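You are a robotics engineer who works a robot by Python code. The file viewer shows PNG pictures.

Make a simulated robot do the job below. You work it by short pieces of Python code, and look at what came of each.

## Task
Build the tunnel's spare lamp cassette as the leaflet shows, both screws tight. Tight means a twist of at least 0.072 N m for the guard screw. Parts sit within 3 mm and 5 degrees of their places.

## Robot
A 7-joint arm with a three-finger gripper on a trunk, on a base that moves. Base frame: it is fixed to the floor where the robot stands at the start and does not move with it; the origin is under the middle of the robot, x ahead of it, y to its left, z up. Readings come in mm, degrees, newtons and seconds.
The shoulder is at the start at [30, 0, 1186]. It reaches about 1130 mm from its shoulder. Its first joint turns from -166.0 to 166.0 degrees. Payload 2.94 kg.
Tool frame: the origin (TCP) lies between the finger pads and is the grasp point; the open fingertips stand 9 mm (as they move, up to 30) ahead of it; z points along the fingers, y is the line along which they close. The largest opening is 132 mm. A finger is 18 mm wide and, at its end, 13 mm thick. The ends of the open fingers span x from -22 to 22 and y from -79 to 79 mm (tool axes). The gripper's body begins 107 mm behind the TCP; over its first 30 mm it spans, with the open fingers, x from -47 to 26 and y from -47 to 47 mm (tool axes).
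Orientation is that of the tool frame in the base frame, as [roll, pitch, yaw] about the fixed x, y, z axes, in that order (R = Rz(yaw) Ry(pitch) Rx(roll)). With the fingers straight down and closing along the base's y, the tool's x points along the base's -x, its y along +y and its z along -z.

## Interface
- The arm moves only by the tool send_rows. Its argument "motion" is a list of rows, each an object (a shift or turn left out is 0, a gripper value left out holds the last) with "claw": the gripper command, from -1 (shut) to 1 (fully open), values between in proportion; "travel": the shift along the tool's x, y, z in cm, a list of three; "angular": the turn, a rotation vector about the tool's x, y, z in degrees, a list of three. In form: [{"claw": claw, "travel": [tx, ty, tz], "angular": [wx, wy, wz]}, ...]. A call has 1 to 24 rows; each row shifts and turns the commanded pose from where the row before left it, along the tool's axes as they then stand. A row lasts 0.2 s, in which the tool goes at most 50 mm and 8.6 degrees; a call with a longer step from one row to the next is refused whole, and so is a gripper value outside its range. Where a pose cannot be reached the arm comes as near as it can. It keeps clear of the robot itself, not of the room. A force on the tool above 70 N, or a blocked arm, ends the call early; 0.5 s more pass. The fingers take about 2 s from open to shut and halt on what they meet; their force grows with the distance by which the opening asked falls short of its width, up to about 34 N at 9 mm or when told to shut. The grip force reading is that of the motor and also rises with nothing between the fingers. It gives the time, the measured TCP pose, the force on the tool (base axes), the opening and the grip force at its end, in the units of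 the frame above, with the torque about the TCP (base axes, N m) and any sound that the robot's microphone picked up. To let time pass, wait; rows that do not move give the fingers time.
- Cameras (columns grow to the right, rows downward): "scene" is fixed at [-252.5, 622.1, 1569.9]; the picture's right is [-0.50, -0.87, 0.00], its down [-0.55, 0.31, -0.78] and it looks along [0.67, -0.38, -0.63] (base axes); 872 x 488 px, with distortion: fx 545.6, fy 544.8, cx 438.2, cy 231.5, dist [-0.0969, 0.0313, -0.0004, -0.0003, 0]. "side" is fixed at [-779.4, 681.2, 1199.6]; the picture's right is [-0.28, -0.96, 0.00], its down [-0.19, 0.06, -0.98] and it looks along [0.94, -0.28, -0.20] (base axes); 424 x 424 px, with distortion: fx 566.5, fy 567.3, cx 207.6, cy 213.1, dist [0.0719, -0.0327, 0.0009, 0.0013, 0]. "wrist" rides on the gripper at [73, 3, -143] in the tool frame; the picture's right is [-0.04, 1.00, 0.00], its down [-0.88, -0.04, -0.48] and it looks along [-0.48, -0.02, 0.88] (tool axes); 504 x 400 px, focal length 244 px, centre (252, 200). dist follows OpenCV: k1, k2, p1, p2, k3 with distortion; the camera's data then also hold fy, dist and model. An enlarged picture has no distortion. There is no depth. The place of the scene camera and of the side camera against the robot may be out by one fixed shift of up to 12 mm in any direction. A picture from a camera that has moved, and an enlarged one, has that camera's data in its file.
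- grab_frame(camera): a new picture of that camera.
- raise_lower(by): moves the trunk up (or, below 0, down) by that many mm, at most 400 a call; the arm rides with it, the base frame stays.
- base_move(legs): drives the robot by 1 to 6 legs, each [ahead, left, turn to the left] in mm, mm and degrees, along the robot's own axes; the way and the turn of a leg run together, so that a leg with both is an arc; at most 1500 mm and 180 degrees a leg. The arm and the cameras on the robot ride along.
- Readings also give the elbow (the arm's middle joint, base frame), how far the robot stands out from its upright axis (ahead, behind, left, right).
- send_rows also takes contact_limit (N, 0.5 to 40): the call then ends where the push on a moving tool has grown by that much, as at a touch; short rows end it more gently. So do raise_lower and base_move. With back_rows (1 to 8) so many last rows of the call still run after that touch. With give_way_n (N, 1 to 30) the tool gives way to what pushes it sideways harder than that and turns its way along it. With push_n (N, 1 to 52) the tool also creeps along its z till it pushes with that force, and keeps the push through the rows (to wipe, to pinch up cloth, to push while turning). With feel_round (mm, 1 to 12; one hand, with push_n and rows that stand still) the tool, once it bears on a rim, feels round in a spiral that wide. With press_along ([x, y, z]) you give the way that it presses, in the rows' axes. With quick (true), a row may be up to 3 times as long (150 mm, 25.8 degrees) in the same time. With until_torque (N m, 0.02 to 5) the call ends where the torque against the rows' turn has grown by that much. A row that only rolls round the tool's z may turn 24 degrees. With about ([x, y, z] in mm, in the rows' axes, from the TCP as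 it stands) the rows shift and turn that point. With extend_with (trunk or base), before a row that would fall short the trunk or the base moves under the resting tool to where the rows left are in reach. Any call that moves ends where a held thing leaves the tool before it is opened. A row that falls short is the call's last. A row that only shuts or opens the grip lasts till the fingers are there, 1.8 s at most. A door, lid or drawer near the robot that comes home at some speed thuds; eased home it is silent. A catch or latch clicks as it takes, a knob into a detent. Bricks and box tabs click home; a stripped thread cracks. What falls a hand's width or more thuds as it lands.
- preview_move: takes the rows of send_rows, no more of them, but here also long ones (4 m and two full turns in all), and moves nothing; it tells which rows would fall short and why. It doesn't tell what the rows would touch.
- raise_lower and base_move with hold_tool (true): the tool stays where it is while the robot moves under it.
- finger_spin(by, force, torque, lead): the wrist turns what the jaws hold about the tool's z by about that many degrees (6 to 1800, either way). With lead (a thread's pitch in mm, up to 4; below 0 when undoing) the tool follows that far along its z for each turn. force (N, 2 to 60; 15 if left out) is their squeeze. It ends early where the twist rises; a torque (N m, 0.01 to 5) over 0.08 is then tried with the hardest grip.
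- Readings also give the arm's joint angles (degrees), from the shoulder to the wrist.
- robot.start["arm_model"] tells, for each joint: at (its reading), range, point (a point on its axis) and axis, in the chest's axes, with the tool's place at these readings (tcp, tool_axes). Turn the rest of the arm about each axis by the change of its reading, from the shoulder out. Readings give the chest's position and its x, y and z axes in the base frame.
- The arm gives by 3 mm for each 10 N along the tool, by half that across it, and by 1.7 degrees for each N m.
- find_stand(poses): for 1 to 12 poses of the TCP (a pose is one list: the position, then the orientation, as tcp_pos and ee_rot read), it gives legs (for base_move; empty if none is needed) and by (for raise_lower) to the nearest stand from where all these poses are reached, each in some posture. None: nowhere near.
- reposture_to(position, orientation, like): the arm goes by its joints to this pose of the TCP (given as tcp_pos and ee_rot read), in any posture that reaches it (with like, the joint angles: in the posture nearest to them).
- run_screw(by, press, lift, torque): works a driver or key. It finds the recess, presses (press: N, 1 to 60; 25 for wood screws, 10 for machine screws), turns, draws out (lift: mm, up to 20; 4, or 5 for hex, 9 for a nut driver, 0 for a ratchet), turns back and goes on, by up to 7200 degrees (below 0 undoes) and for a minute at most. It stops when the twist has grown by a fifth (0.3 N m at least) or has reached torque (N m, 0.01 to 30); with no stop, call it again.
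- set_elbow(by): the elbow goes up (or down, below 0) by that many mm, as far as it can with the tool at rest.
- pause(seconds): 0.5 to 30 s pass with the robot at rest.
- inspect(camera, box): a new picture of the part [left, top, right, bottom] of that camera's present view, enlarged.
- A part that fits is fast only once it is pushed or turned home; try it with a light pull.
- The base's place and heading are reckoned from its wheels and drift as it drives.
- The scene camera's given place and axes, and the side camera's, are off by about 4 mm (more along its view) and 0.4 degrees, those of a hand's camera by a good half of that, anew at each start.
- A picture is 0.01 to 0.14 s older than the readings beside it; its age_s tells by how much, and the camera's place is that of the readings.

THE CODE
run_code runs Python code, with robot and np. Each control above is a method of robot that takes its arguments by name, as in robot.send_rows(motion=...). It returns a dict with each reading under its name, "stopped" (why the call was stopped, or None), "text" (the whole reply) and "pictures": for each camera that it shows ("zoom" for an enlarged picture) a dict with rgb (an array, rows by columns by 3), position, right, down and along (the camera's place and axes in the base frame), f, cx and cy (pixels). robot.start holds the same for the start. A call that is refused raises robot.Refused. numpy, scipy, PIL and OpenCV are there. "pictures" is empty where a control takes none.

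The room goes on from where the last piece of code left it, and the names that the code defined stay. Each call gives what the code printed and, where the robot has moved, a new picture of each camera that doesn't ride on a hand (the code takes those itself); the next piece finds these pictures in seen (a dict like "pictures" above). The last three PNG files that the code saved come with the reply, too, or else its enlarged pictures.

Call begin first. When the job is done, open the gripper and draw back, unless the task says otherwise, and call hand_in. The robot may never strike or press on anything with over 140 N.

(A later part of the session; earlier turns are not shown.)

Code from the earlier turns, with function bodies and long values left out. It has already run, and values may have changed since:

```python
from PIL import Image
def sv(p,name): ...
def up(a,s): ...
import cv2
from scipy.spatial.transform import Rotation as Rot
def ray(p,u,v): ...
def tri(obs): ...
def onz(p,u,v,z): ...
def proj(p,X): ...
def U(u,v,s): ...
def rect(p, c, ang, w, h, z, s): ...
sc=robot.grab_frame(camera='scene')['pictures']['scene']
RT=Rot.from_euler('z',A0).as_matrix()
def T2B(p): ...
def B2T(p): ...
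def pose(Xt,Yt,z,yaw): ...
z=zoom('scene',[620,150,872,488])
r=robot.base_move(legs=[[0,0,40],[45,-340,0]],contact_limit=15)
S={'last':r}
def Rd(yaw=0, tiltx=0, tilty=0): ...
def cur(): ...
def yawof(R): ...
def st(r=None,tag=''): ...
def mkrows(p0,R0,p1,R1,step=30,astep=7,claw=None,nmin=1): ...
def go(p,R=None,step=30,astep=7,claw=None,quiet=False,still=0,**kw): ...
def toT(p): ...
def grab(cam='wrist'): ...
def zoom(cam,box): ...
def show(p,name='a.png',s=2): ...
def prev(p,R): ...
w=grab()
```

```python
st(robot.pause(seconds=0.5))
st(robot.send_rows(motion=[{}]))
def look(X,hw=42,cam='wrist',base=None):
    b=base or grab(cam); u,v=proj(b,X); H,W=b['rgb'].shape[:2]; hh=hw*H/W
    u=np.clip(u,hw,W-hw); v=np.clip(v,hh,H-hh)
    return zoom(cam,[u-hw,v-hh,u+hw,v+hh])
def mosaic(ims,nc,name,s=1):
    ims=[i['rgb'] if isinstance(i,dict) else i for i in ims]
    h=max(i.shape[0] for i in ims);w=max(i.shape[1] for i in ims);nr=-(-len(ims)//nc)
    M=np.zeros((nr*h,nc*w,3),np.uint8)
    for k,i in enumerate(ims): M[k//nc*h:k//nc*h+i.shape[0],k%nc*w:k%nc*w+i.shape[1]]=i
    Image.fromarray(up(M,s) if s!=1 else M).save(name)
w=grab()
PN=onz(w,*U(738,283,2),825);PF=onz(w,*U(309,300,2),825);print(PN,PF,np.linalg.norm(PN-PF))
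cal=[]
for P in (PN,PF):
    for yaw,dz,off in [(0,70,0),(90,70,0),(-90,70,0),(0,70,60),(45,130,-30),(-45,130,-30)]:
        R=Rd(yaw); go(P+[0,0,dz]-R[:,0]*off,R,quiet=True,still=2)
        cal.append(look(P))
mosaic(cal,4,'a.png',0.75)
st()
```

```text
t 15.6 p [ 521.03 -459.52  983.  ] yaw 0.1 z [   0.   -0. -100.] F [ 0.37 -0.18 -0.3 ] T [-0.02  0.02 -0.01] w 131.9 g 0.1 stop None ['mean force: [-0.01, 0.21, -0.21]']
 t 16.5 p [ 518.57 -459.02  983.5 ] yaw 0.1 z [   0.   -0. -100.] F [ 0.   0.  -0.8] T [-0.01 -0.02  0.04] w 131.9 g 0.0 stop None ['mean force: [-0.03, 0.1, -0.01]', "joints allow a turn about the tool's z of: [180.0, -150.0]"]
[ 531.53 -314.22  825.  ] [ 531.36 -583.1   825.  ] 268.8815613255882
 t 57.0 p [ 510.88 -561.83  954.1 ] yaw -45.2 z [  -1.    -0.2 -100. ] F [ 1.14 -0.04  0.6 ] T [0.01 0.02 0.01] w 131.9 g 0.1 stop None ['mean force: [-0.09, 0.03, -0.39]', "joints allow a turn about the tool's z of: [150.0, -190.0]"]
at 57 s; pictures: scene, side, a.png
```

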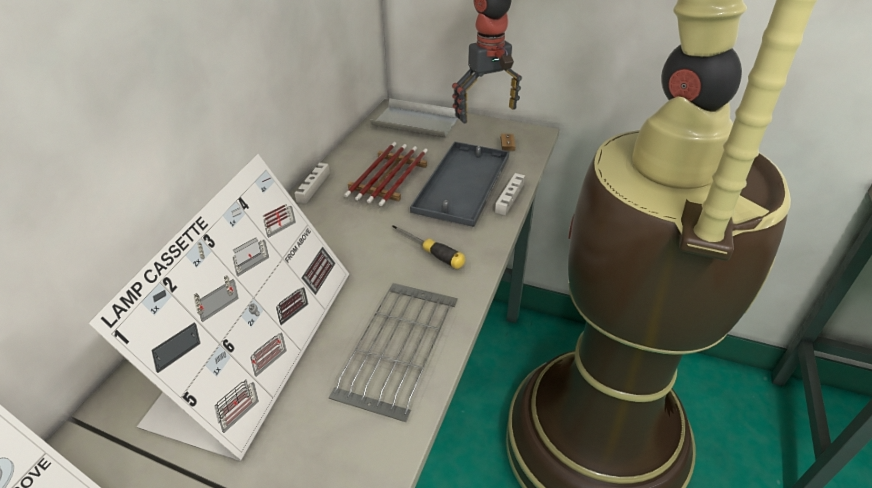

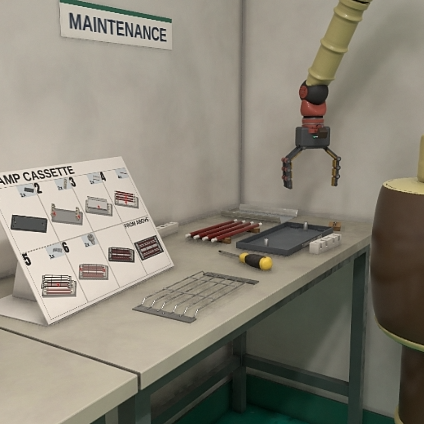

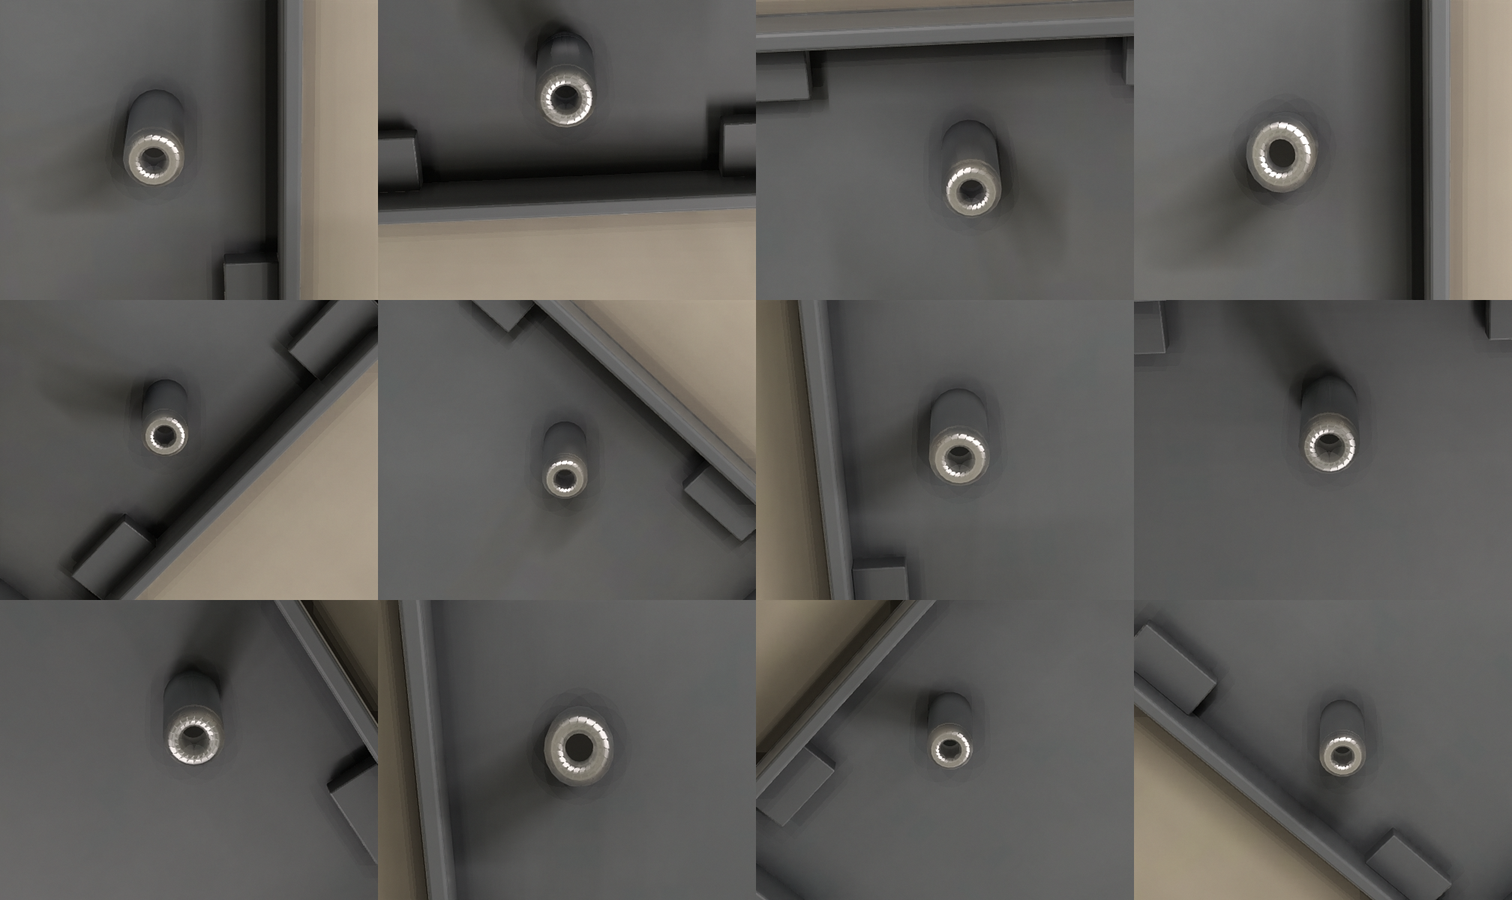

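```python
from scipy.optimize import least_squares
px=[(153,160),(189,98),(216,191),(148,153),(164,135),(187,179),(204,159),(196,146),(194,138),(201,147),(194,149),(208,154)]
for c in cal: print(c['tcp'],'%.1f'%yawof(c['R']),c['R'][:,2]*100,c['R'].T@(c['position']-c['tcp']),c['R'].T@c['along'],c['R'].T@c['right'])
def corr(p,x):
    q=dict(p);R=p['R'];dR=R@Rot.from_rotvec(x[3:6],degrees=True).as_matrix()@R.T
    q['position']=p['position']+R@x[:3]
    for k in('right','down','along'): q[k]=dR@p[k]
    return q
def res(x):
    out=[]
    for i,(c,q) in enumerate(zip(cal,px)):
        o,d=ray(corr(c,x),*U(*q,0.75)); X=x[6:9] if i<6 else x[9:12]
        e=(X-o)-d*((X-o)@d); out+=list(e/0.4)
    return np.r_[out,x[:3]/2.5,x[3:6]/0.3]
f=least_squares(res,np.r_[np.zeros(6),PN,PF]); print(f.x, np.linalg.norm(f.x[6:9]-f.x[9:12])); print(f.fun[:36].reshape(-1,3)*0.4)
print(np.sqrt(np.diag(np.linalg.inv(f.jac.T@f.jac))))
```

```text
[ 532.25 -314.37  893.7 ] 0.1 [   0.     -0.17 -100.  ] [  74.32    1.54 -142.6 ] [-0.47 -0.02  0.88] [-0.04  1.    0.  ]
[ 532.33 -316.14  894.  ] 89.9 [  -0.35   -0.17 -100.  ] [  73.02    2.95 -142.66] [-0.48 -0.02  0.88] [-0.04  1.    0.  ]
[ 530.59 -313.24  894.1 ] -89.9 [   0.17    0.17 -100.  ] [  72.28    3.51 -142.47] [-0.48 -0.02  0.88] [-0.04  1.    0.  ]
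[ 592.8  -313.62  896.8 ] -0.0 [  -0.17    0.17 -100.  ] [  73.06    2.47 -142.17] [-0.48 -0.02  0.88] [-0.04  1.    0.  ]
[ 510.3  -335.24  952.5 ] 44.7 [   0.62    0.37 -100.  ] [  72.83    2.14 -143.92] [-0.47 -0.02  0.88] [-0.04  1.   -0.  ]
[ 510.26 -293.44  955.9 ] -44.8 [  -0.61   -0.62 -100.  ] [  74.51    1.72 -143.52] [-0.47 -0.02  0.88] [-0.05  1.   -0.  ]
[ 531.69 -581.38  894.5 ] -0.1 [   0.18    0.52 -100.  ] [  74.88    2.57 -143.82] [-0.48 -0.02  0.88] [-0.04  1.   -0.  ]
[ 531.1  -584.41  895.  ] 90.3 [  -0.35    0.52 -100.  ] [  73.74    5.59 -143.07] [-0.48 -0.02  0.88] [-0.04  1.   -0.  ]
[ 531.63 -582.38  894.5 ] 148.3 [ -1.56  -2.52 -99.96] [  71.24    3.62 -142.86] [-0.47 -0.02  0.88] [-0.04  1.    0.  ]
[ 591.84 -582.51  896.2 ] 0.3 [  -0.18    0.17 -100.  ] [  73.69    2.09 -143.47] [-0.48 -0.02  0.88] [-0.04  1.    0.  ]
[ 508.28 -604.3   954.8 ] 45.0 [   0.74   -0.   -100.  ] [  74.71    4.6  -142.52] [-0.47 -0.02  0.88] [-0.05  1.    0.  ]
[ 510.88 -561.83  954.1 ] -45.2 [ -0.99  -0.24 -99.99] [  73.4     2.58 -143.75] [-0.48 -0.02  0.88] [-0.04  1.    0.  ]
[  -2.61   -1.46    0.98    0.26   -0.01    0.36  534.17 -323.86  829.76  533.35 -583.33  829.93] 259.47388091311564
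[[ 0.26  0.63  0.06]
 [ 0.48  0.5   0.16]
 [ 0.48  0.14 -0.05]
 [ 0.08 -0.11  0.01]
 [-0.93 -0.3  -0.34]
 [-0.36 -0.86  0.16]
 [-0.45 -0.63 -0.16]
 [ 1.09  0.09  0.05]
 [-0.45 -0.84 -0.02]
 [ 0.    0.47 -0.  ]
 [ 0.24  0.78  0.27]
 [-0.43  0.13 -0.15]]
[0.67 0.73 2.46 0.2  0.18 0.2  0.2  0.19 2.77 0.19 0.19 2.77]
at 57 s; pictures: none, as the robot has not moved
```

```python
CX=f.x[:6].copy(); PN=f.x[6:9].copy(); PF=f.x[9:12].copy()
go(PF+[0,0,60],Rd(0),still=2)
box=None
def shift(a,b):
    ga=cv2.cvtColor(a,cv2.COLOR_RGB2GRAY).astype(np.float32);gb=cv2.cvtColor(b,cv2.COLOR_RGB2GRAY).astype(np.float32)
    t=ga[150:250,200:300]; m=cv2.matchTemplate(gb,t,cv2.TM_CCOEFF_NORMED);_,_,_,l=cv2.minMaxLoc(m);return np.array(l)-[200,150]
b=grab();u,v=proj(corr(b,CX),PF);box=[u-42,v-33,u+42,v+33]
z0=zoom('wrist',box);print(z0['f'])
for rows in ([{}],[{}],[{}],[{}],[{'travel':[0,0.1,0]},{}],[{'travel':[0,0.1,0]},{}],[{'travel':[0,-0.2,0]},{}],[{'travel':[3,0,0]},{'travel':[-3,0,0]},{}],[{'travel':[0,3,0]},{'travel':[0,-3,0]},{}],[{'travel':[0,-3,0]},{'travel':[0,3,0]},{}],[{'travel':[0,0,-3]},{'travel':[0,0,3]},{}],[{}],[{}]):
    S['last']=robot.send_rows(motion=rows); z=zoom('wrist',box)
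    print(z['tcp'],z['position'],S['last']['ee_rot'],shift(z0['rgb'],z['rgb'])*215/z['f'],S['last']['chest position'],S['last']['joint angles'])
```

```text
t 59.0 p [ 532.93 -584.25  890.9 ] yaw 0.2 z [   0.2    0.  -100. ] F [-0.23  0.19  0.3 ] T [-0.02 -0.01  0.03] w 131.9 g 0.0 stop None ['mean force: [0.47, -0.07, -0.16]', "joints allow a turn about the tool's z of: [200.0, -140.0]"]
1463.7
[ 533.23 -584.37  890.6 ] [ 458.71 -581.23 1033.6 ] [-179.9, 0.2, -139.9] [ 0.   -0.29] [257.0, -225.3, 1194.4] [28.2, 17.4, 38.4, 94.8, 0.2, 29.0, -28.7]
[ 533.15 -584.3   890.8 ] [ 458.63 -581.17 1033.7 ] [-179.9, 0.2, -139.9] [ 0.   -0.29] [256.9, -225.4, 1194.4] [28.2, 17.4, 38.4, 94.9, 0.2, 29.0, -28.7]
[ 533.23 -584.37  890.8 ] [ 458.63 -581.17 1033.7 ] [-179.9, 0.2, -139.9] [ 0.   -0.29] [256.9, -225.3, 1194.4] [28.2, 17.4, 38.4, 94.9, 0.2, 29.0, -28.7]
[ 533.23 -584.37  890.8 ] [ 458.63 -581.17 1033.7 ] [-179.9, 0.2, -139.9] [ 0.   -0.29] [256.9, -225.3, 1194.4] [28.2, 17.4, 38.4, 94.9, 0.2, 29.0, -28.7]
[ 532.17 -581.27  891.2 ] [ 458.34 -578.71 1033.1 ] [-179.9, 0.3, -139.9] [-1.47  0.59] [256.8, -225.4, 1194.4] [28.0, 17.2, 38.5, 95.1, 0.1, 28.8, -28.5]
[ 532.88 -581.2   889.5 ] [ 459.59 -577.54 1032.2 ] [-179.9, 0.2, -139.9] [-2.5   0.59] [256.9, -225.4, 1194.4] [27.9, 17.2, 38.5, 95.1, 0.1, 28.8, -28.4]
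[ 532.77 -582.42  890.1 ] [ 458.35 -579.63 1033.6 ] [-180.0, 0.2, -139.9] [-0.44  0.15] [257.0, -225.4, 1194.4] [28.1, 17.3, 38.4, 95.0, 0.2, 28.9, -28.7]
[ 532.97 -584.67  888.2 ] [ 458.24 -581.63 1032.1 ] [-179.9, 0.2, -139.9] [1.03 1.03] [256.2, -225.2, 1188.6] [28.3, 16.7, 38.5, 94.8, 0.1, 29.6, -28.8]
[ 532.13 -582.41  888.9 ] [ 459.33 -581.11 1032.4 ] [-180.0, 0.2, -139.9] [0.44 1.03] [256.1, -225.1, 1188.6] [28.2, 16.6, 38.5, 94.9, 0.2, 29.6, -28.8]
[ 534.01 -582.81  889.7 ] [ 459.76 -581.07 1033.7 ] [-179.9, 0.2, -139.9] [ 0.15 -0.44] [256.3, -225.4, 1188.6] [28.1, 16.6, 38.5, 94.8, 0.1, 29.7, -28.6]
[ 531.71 -583.22  888.7 ] [ 458.22 -580.57 1032.8 ] [-179.9, 0.3, -139.9] [-0.15  1.03] [255.9, -225.3, 1188.6] [28.2, 16.4, 38.5, 95.0, 0.2, 29.6, -28.7]
[ 532.97 -582.19  890.1 ] [ 459.59 -580.8  1033.6 ] [-179.9, 0.2, -139.9] [0.15 0.73] [256.2, -225.1, 1188.6] [28.2, 16.5, 38.5, 95.0, 0.2, 29.6, -28.7]
[ 532.56 -582.37  890.4 ] [ 459.18 -580.98 1033.8 ] [-179.9, 0.2, -139.9] [0.29 1.03] [256.2, -225.2, 1188.6] [28.2, 16.5, 38.5, 95.0, 0.2, 29.6, -28.8]
at 68 s; pictures: scene, side, 101_zoom.png, 103_zoom.png, 105_zoom.png
```

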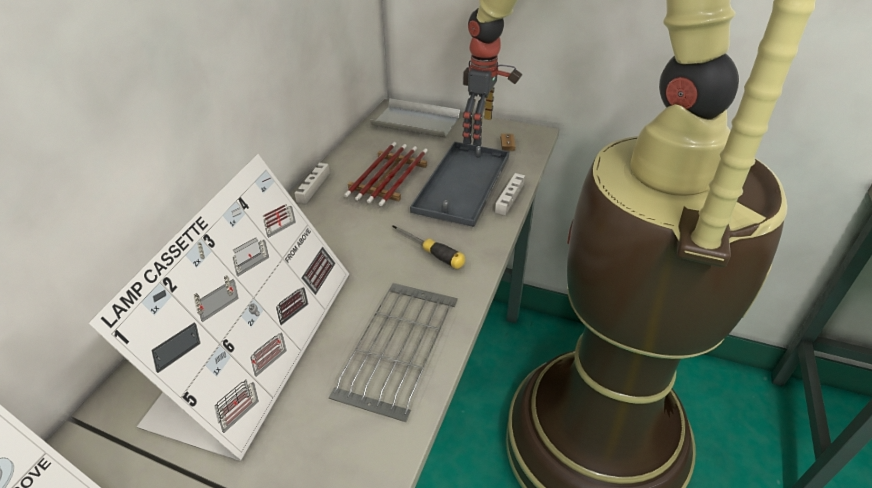

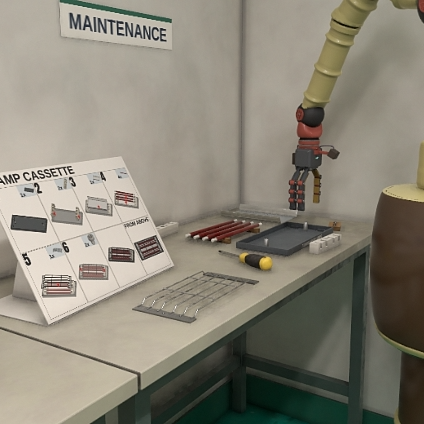

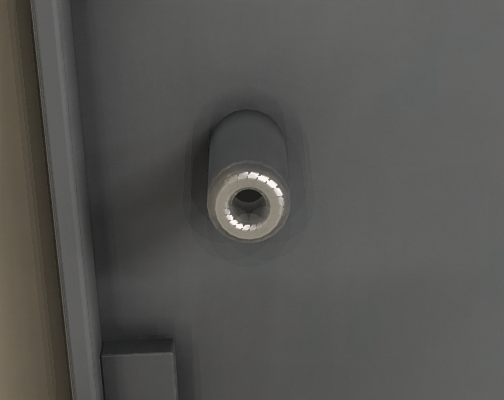

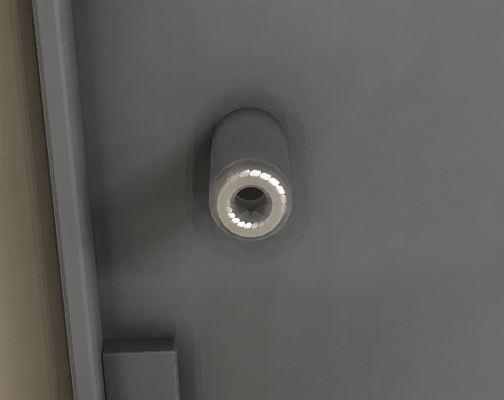

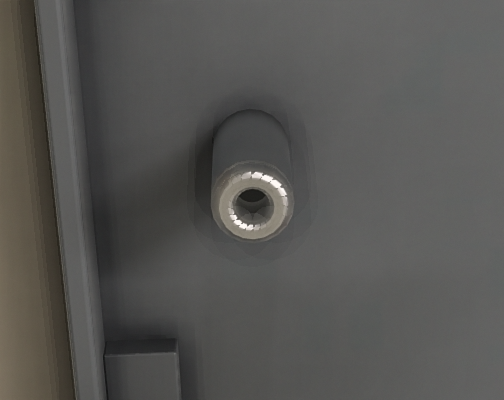

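```python
OFF=np.mean([c['R'].T@(c['position']-c['tcp']) for c in cal],0); print(OFF)
def toT(p,wrist=False):
    q=dict(p)
    for k in('position','right','down','along'): q[k]=B2T(p[k])
    q['tcp'],q['R']=cur(); q['w']=S['last']['gripper_width']
    if wrist:
        q['tcp']=(q['tcp']+q['position']-q['R']@OFF)/2
        q['position']=q['tcp']+q['R']@OFF
        q['raw']=dict(q); q=corr(q,CX)
    return q
def grab(cam='wrist'): return toT(robot.grab_frame(camera=cam)['pictures'][cam],cam=='wrist')
def zoom(cam,box): return toT(robot.inspect(camera=cam,box=[int(round(b)) for b in box])['pictures']['zoom'],cam=='wrist')
def goy(p,yaw,**kw):
    # turn by way of yaw 0 side (no wrap through 180)
    p0,R0=cur(); y0=yawof(R0)
    if abs(yaw-y0)>150:
        go((p0+np.array(p))/2,Rd((y0+yaw)/2),quiet=True)
    return go(p,Rd(yaw),**kw)
def claw(c,n=1,quiet=False):
    r=robot.send_rows(motion=[{'claw':float(c)}]+[{}]*n); S['last']=r
    if not quiet: st()
    return r
def opening(wd,**kw): return claw(np.clip(wd/66-1,-1,1),**kw)
go([520,-500,1000]); goy([450,-100,1000],-65,still=2)
fs=[];fw=[]
for wd in (132,100,70,45,25,10,0):
    opening(wd,n=3); p,R=cur()
    fs.append(look(p+[0,0,30],hw=50,cam='side')); fw.append(grab())
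fs.append(fs[0])
ims=[]
for z in fs:
    im=z['rgb'].copy(); u,v=proj(z,z['tcp']); cv2.drawMarker(im,(int(u),int(v)),(255,0,0),0,15,1); ims.append(im)
mosaic(ims,4,'a.png'); mosaic(fw,3,'b.png')
```

```text
[  73.47    2.95 -143.07]
 t 69.5 p [ 520.76 -502.77  998.7 ] yaw 0.1 z [   0.3   -0.3 -100. ] F [ 0.59 -0.23 -0.3 ] T [0.02 0.02 0.02] w 131.9 g 0.0 stop None ["joints allow a turn about the tool's z of: [190.0, -150.0]"]
 t 73.9 p [ 448.27 -100.05 1000.5 ] yaw -64.7 z [   0.2    0.1 -100. ] F [ 0.46 -0.39  0.7 ] T [0.01 0.04 0.01] w 131.9 g 0.1 stop None ['mean force: [-0.11, 0.23, -0.04]', "joints allow a turn about the tool's z of: [70.0, -270.0]"]
 t 74.9 p [ 448.7  -100.15 1000.7 ] yaw -64.7 z [   0.2   -0.1 -100. ] F [-0.47 -0.25  0.4 ] T [ 0.02 -0.03 -0.01] w 131.9 g 0.1 stop None ['mean force: [-0.07, -0.07, -0.14]', "joints allow a turn about the tool's z of: [70.0, -270.0]"]
 t 76.7 p [ 450.41  -99.36 1001.  ] yaw -64.7 z [   0.1   -0.2 -100. ] F [ 0.59 -0.23 -0.2 ] T [-0.02  0.02 -0.02] w 100.2 g 0.0 stop None ['mean force: [0.07, 0.02, 0.05]', "joints allow a turn about the tool's z of: [70.0, -270.0]"]
 t 78.5 p [ 449.83  -99.27 1000.5 ] yaw -64.7 z [   0.8   -0.  -100. ] F [ 0.24  0.45 -0.5 ] T [-0.01 -0.02  0.02] w 70.2 g 0.1 stop None ['mean force: [-0.15, 0.35, -0.04]', "joints allow a turn about the tool's z of: [70.0, -270.0]"]
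 t 80.1 p [ 450.28  -99.52 1000.8 ] yaw -64.7 z [   0.6   -0.1 -100. ] F [-0.82 -0.36  0.5 ] T [-0.01 -0.02  0.  ] w 44.7 g 0.1 stop None ['mean force: [0.18, -0.1, -0.05]', "joints allow a turn about the tool's z of: [70.0, -270.0]"]
 t 81.7 p [ 448.78 -100.21 1000.9 ] yaw -64.7 z [   0.6   -0.1 -100. ] F [ 0.54  0.33 -0.1 ] T [ 0.01  0.02 -0.03] w 24.8 g 0.0 stop None ['mean force: [0.23, 0.08, -0.25]', "joints allow a turn about the tool's z of: [70.0, -270.0]"]
 t 83.3 p [ 449.11  -99.19 1001.3 ] yaw -64.6 z [   0.3   -0.2 -100. ] F [ 0.36 -0.04  0.8 ] T [-0.02 -0.01 -0.03] w 10.0 g 0.1 stop None ['mean force: [0.22, -0.3, 0.08]', "joints allow a turn about the tool's z of: [70.0, -270.0]"]
 t 84.7 p [ 449.21 -100.32 1000.2 ] yaw -64.6 z [   0.2   -0.5 -100. ] F [-0.87  0.21  0.5 ] T [ 0.03  0.   -0.01] w 0.1 g 28.4 stop None ['mean force: [-0.05, 0.02, -0.12]', "joints allow a turn about the tool's z of: [70.0, -270.0]"]
at 85 s; pictures: scene, side, a.png, b.png
```

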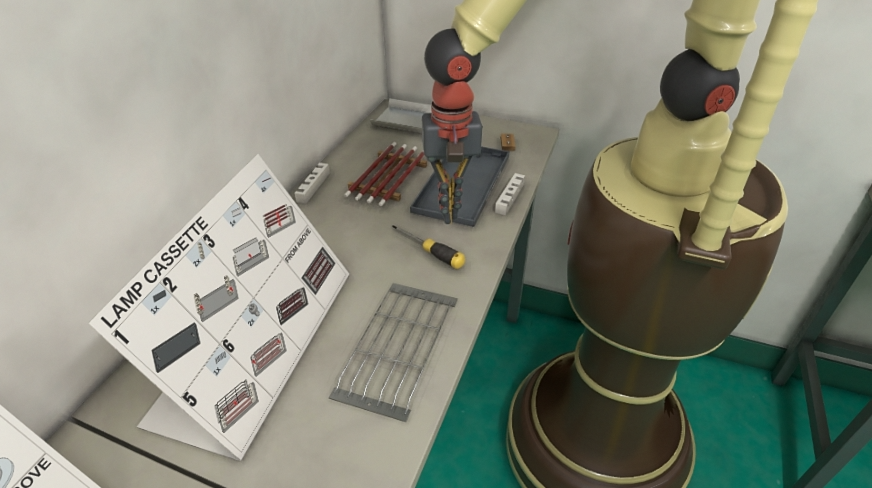

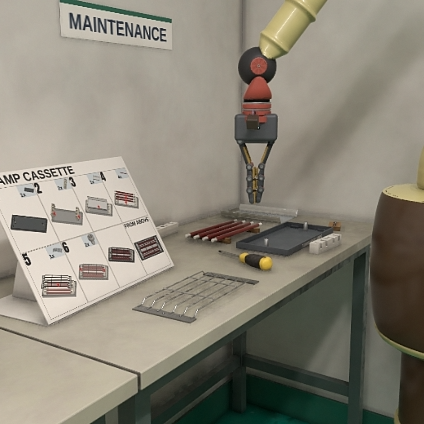

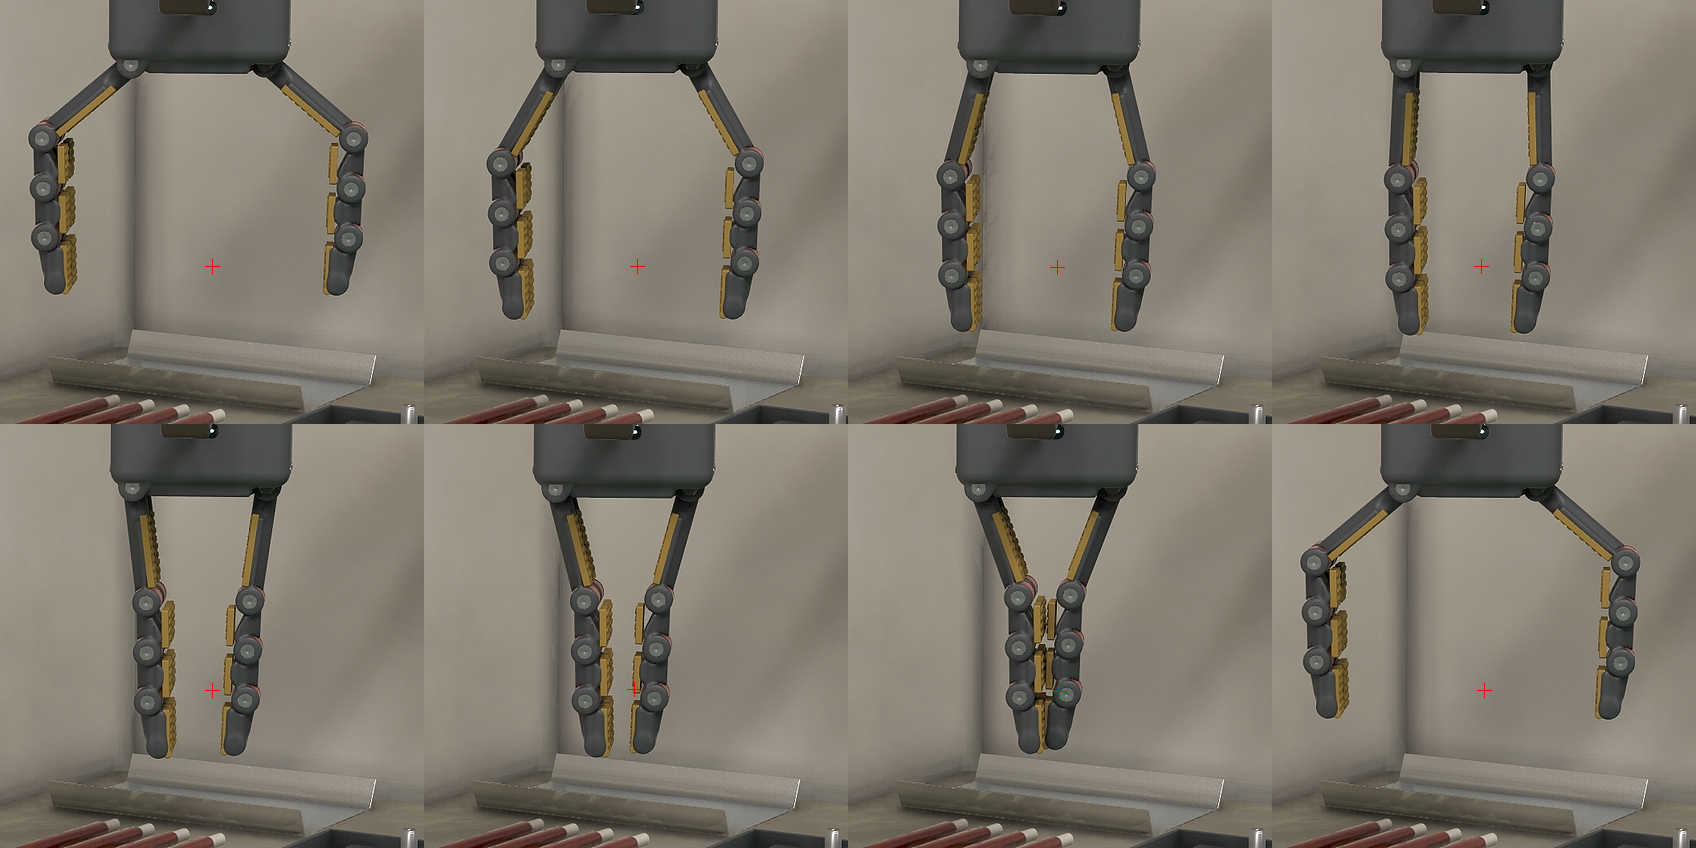

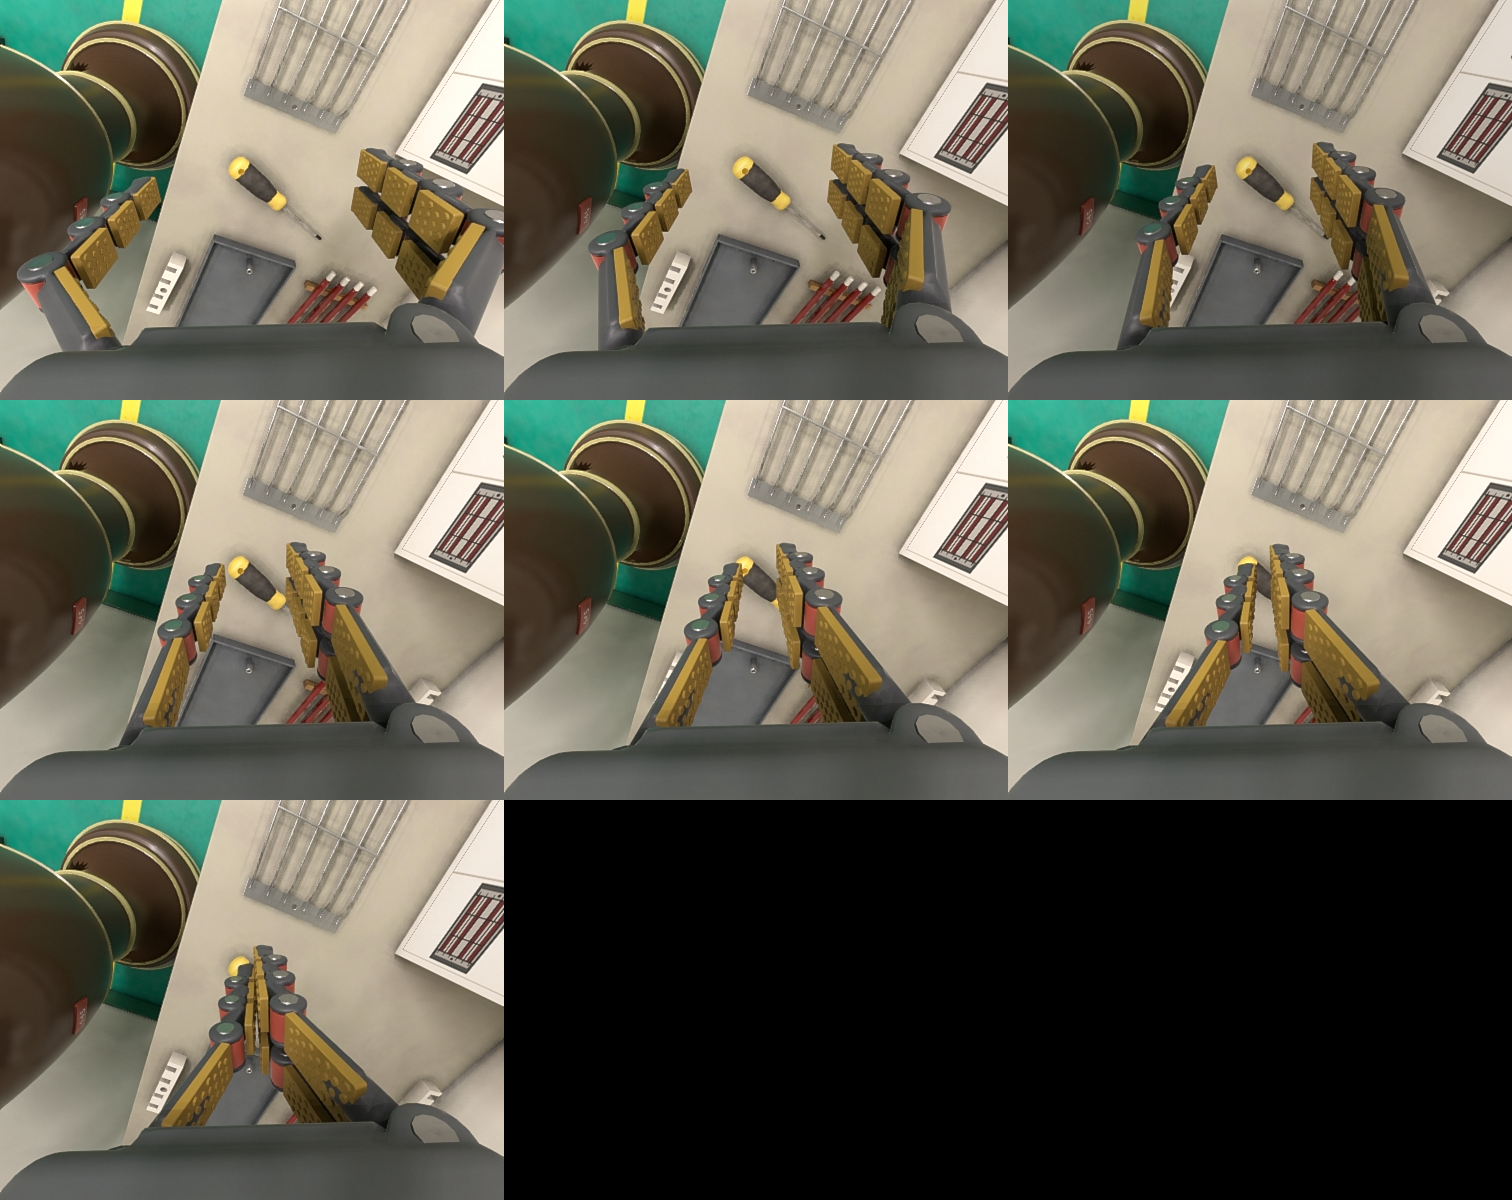

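```python
opening(25,n=2,quiet=True)
zf25=zoom('wrist',[210,130,320,217]); show(zf25,'a.png',2)
opening(45,n=2,quiet=True)
goy([560,-120,860],0,still=2)
def touch(dz,lim=3,step=2,d=None,**kw):
    p,R=cur(); d=np.array([0,0,-1.]) if d is None else np.array(d,float)
    n=int(np.ceil(dz/step)); tr=[float(x) for x in R.T@d*dz/n/10]
    while n>0:
        k=min(n,24); r=robot.send_rows(motion=[{'travel':tr}]*k,contact_limit=lim,**kw); n-=k; S['last']=r
        if r['stopped']: break
    st(); return r
go([560,-120,838],Rd(0),still=1)
touch(25,lim=3,step=1.2)
st(robot.pause(seconds=0.6))
zt=look(cur()[0]+[0,0,-20],hw=35,cam='side'); show(zt,'b.png',2)
zt2=zoom('wrist',[190,110,340,229]); show(zt2,'c.png',2)
```

```text
t 90.0 p [ 558.38 -117.38  859.3 ] yaw -0.3 z [   0.2   -0.  -100. ] F [ 0.37 -0.18 -0.7 ] T [-0.01  0.01 -0.02] w 44.6 g 0.0 stop None ['mean force: [0.46, 0.34, -0.33]', "joints allow a turn about the tool's z of: [140.0, -190.0]"]
 t 91.0 p [ 561.12 -121.12  837.8 ] yaw 0.2 z [   0.   -0. -100.] F [0.41 0.18 0.5 ] T [ 0.01 -0.03  0.04] w 44.6 g 0.1 stop None ["joints allow a turn about the tool's z of: [140.0, -190.0]"]
 t 93.2 p [ 560.87 -121.43  831.  ] yaw 0.2 z [  -0.     0.2 -100. ] F [1.81 0.44 2.4 ] T [ 0.04 -0.03 -0.03] w 44.6 g 0.0 stop stopped in row 9: the force on the tool changed by as much as was asked; the commanded pose now lies on the row's line, as far along as the tool got ["joints allow a turn about the tool's z of: [140.0, -190.0]", "stopped in row 9: the force on the tool changed by as much as was asked; the commanded pose now lies on the row's line, as far along as the tool got"]
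 t 93.8 p [ 561.05 -120.27  829.2 ] yaw 0.2 z [   0.   -0. -100.] F [0.73 0.56 0.  ] T [0.01 0.02 0.01] w 44.6 g 0.0 stop None ['mean force: [0.34, 0.6, 0.65]']
at 94 s; pictures: scene, side, a.png, b.png, c.png
```

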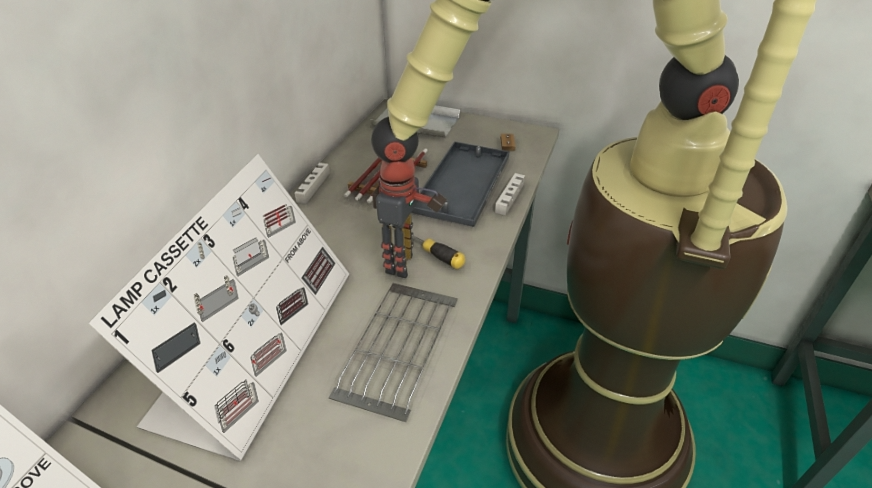

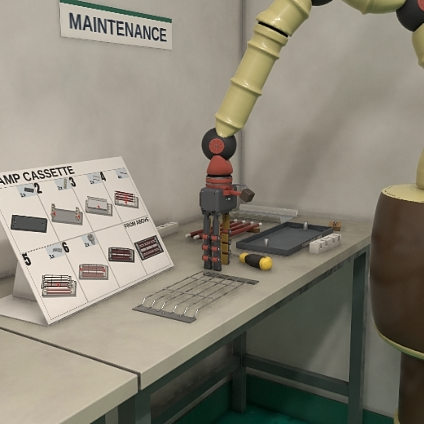

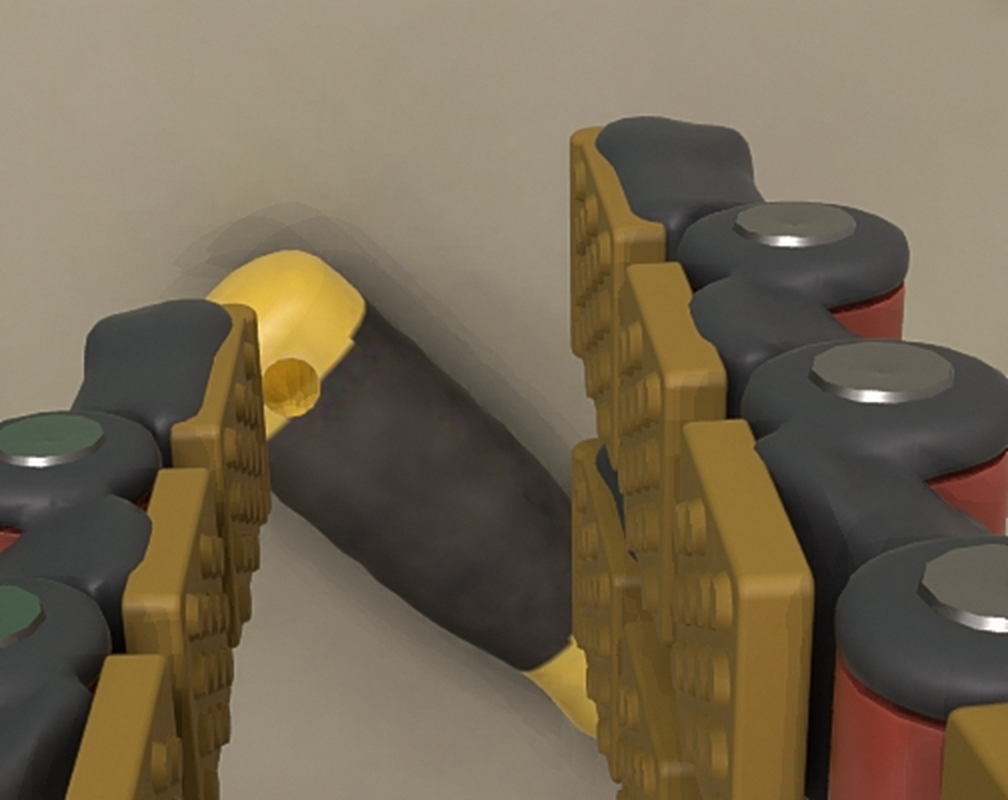

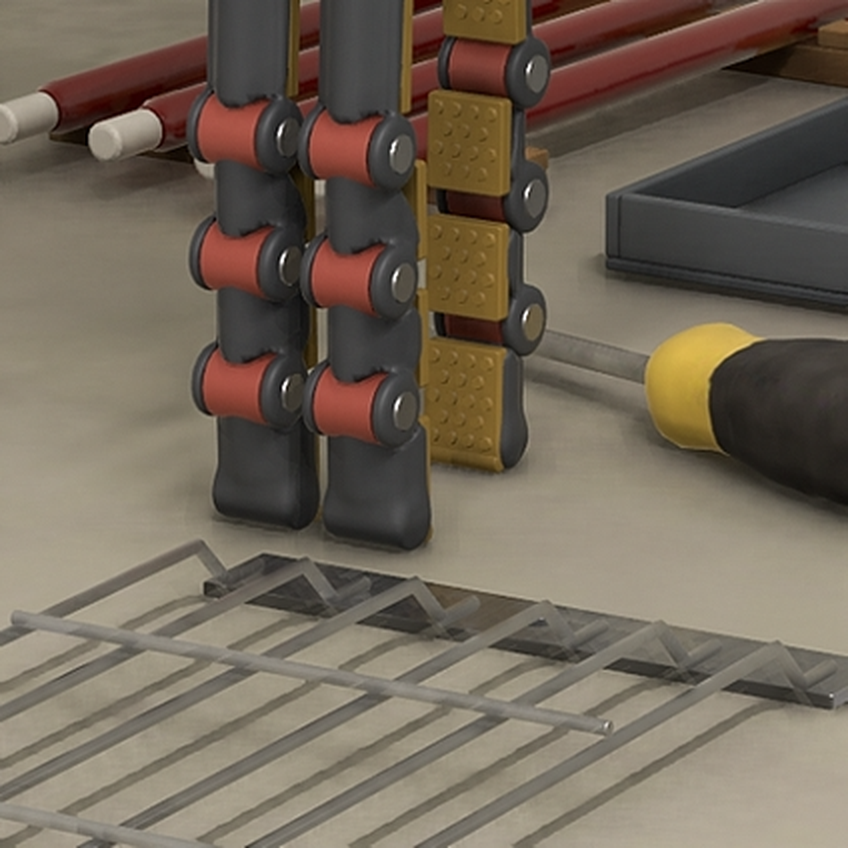

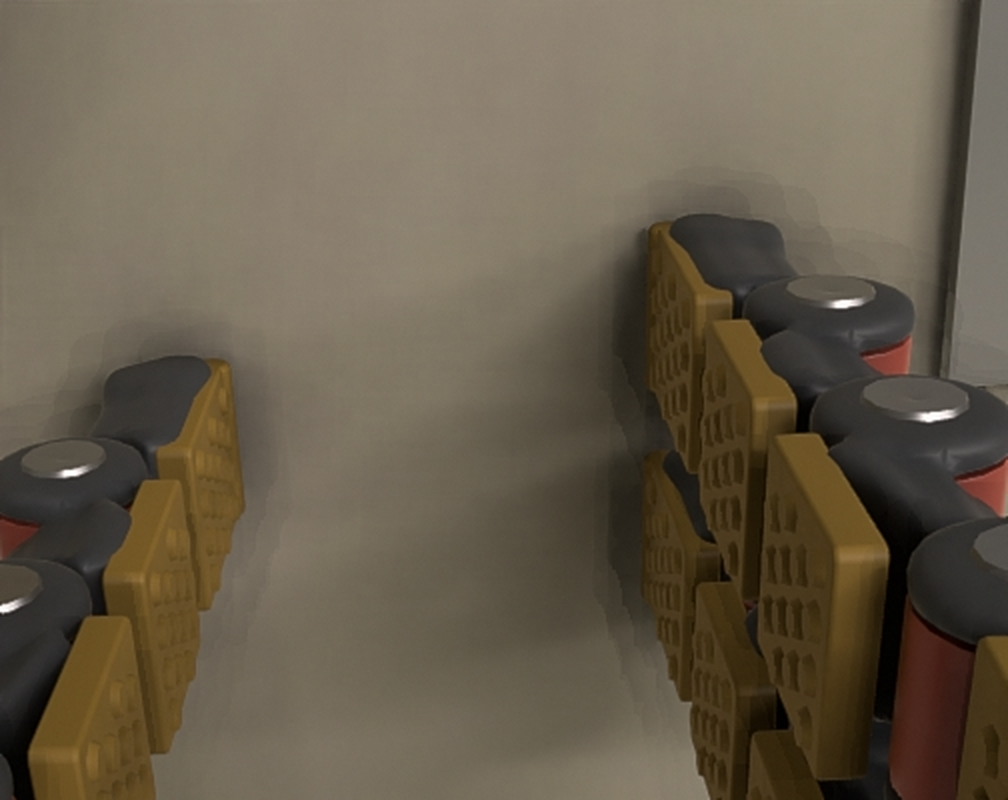

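```python
def intool(p,u,v,z=None,y=None,x=None):
    o,d=ray(p,u,v);o=p['R'].T@(o-p['tcp']);d=p['R'].T@d
    k,val=(2,z) if z is not None else ((1,y) if y is not None else (0,x))
    return o+d*(val-o[k])/d[k]
for q in [(230,362),(244,510),(650,227),(650,395),(647,458)]: print(intool(zt2,*U(*q,2),z=30))
for q in [(255,308),(571,130),(573,355),(573,445)]: print(intool(zf25,*U(*q,2),z=29.3))
print(onz(zt2,*U(230,362,2),800))
go([560,-120,920],quiet=True)
goy([405,-430,905],90,still=2)
v1=grab(); 
goy([440,-430,905],0,still=2)
v2=grab()
mosaic([v1,v2],2,'a.png',1.6)
```

```text
[  9.67 -23.42  30.  ]
[ -8.36 -23.7   30.  ]
[22.5  22.65 30.  ]
[ 3.54 22.96 30.  ]
[-4.07 22.75 30.  ]
[  9.65 -12.82  29.3 ]
[22.89 12.79 29.3 ]
[ 4.34 12.73 29.3 ]
[-3.61 12.64 29.3 ]
[ 550.89 -144.03  800.  ]
 t 99.8 p [ 403.57 -428.05  904.3 ] yaw 89.6 z [   0.3   -0.4 -100. ] F [-0.5   0.03  0.6 ] T [ 0.02 -0.01  0.02] w 44.6 g 0.1 stop None ['mean force: [-0.05, -0.28, 0.1]', "joints allow a turn about the tool's z of: [270.0, -60.0]"]
 t 103.0 p [ 441.24 -431.86  908.1 ] yaw 0.3 z [   0.2    0.2 -100. ] F [0.4  0.32 0.1 ] T [-0.03 -0.01 -0.01] w 44.6 g 0.1 stop None ['mean force: [0.2, 0.31, 0.0]', "joints allow a turn about the tool's z of: [180.0, -150.0]"]
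at 103 s; pictures: scene, side, a.png
```

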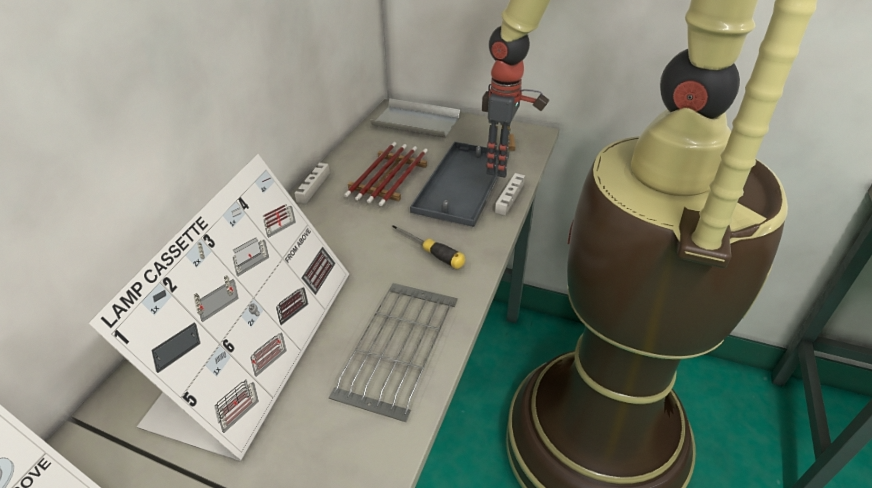

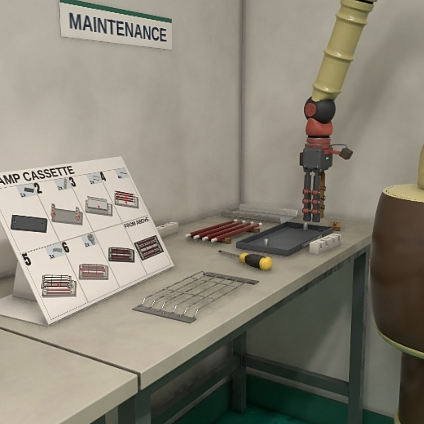

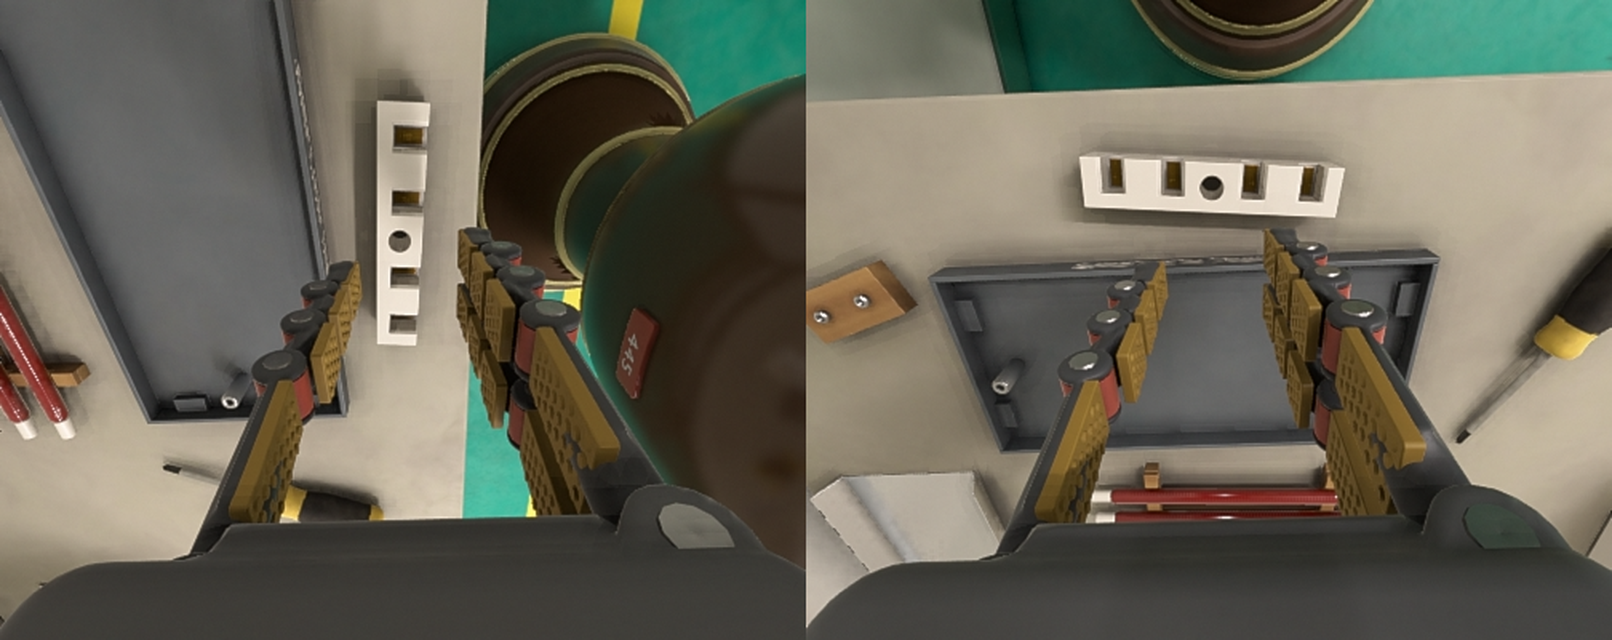

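```python
def tiles(c,sx,sy,z,zoomf=3,cam='wrist'):
    b=grab(cam);H,W=b['rgb'].shape[:2]
    cs=[[c[0]+i*sx/2,c[1]+j*sy/2,zz] for i in(-1,1) for j in (-1,1) for zz in np.atleast_1d(z)]
    q=proj(b,cs);lo=np.maximum(q.min(0),0);hi=np.minimum(q.max(0),[W,H])
    tw,th=W/zoomf,H/zoomf;nx=max(1,int(np.ceil((hi[0]-lo[0]-4)/(tw-4))));ny=max(1,int(np.ceil((hi[1]-lo[1]-4)/(th-4))))
    out=[b]
    for i in range(nx):
        for j in range(ny):
            u=lo[0]+(hi[0]-lo[0]-tw)*(i/(nx-1) if nx>1 else .5);v=lo[1]+(hi[1]-lo[1]-th)*(j/(ny-1) if ny>1 else .5)
            u=np.clip(u,0,W-tw);v=np.clip(v,0,H-th)
            out.append(zoom(cam,[u,v,u+tw,v+th]))
    return out
def ortho(ts,c,sx,sy,z,s=5,tick=10,marks=()):
    # picture up=+X, left=+Y
    H,W=int(sx*s),int(sy*s);uu,vv=np.meshgrid(np.arange(W),np.arange(H))
    P=np.stack([c[0]+(H/2-vv)/s,c[1]+(W/2-uu)/s,np.full(uu.shape,float(z))],-1).reshape(-1,3)
    im=np.zeros((H,W,3),np.uint8)
    for t in ts:
        q=proj(t,P).reshape(H,W,2).astype(np.float32);h,w=t['rgb'].shape[:2]
        m=(q[...,0]>=1)&(q[...,0]<w-2)&(q[...,1]>=1)&(q[...,1]<h-2)
        im[m]=cv2.remap(t['rgb'],q[...,0],q[...,1],cv2.INTER_CUBIC)[m]
    px=lambda X,Y:(int(round(W/2-(Y-c[1])*s)),int(round(H/2-(X-c[0])*s)))
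    if tick:
        xs=np.arange(np.ceil((c[0]-sx/2)/tick)*tick,c[0]+sx/2,tick);ys=np.arange(np.ceil((c[1]-sy/2)/tick)*tick,c[1]+sy/2,tick)
        for X in xs:
            for Y in ys: cv2.circle(im,px(X,Y),1,(0,255,255),-1)
            cv2.putText(im,'%d'%X,(2,px(X,0)[1]+4),0,0.38,(0,255,255),1)
        for Y in ys: cv2.putText(im,'%d'%Y,(px(0,Y)[0]-16,11),0,0.36,(0,255,255),1)
    for m in marks: cv2.drawMarker(im,px(m[0],m[1]),(255,0,255),0,14,1)
    S['o']=(c,W,H,s,z)
    return im
def op(u,v,o=None):
    c,W,H,s,z=o or S['o']; return np.array([c[0]+(H/2-v)/s,c[1]+(W/2-u)/s,z])
def save(im,name='a.png'): Image.fromarray(im).save(name)
for a,b,nm in [((378,101),(1084-806,208),'backR'),((431,103),(1079-806,155),'frontR'),((378,345),(1336-806,218),'backL'),((400,241),(1211-806,187),'hole')]:
    print(nm,*tri([(v1,*U(*a,1.6)),(v2,*U(*b,1.6))]))
tb=tiles([405,-432],60,170,829)
save(ortho(tb,[405,-432],60,170,829,s=8))
```

```text
backR [ 414.85 -502.74  830.12] [0.32, 0.32]
frontR [ 388.57 -500.77  826.83] [0.19, 0.19]
backL [ 427.04 -362.51  827.97] [0.55, 0.55]
hole [ 407.92 -431.94  826.58] [0.12, 0.12]
at 103 s; pictures: a.png
```

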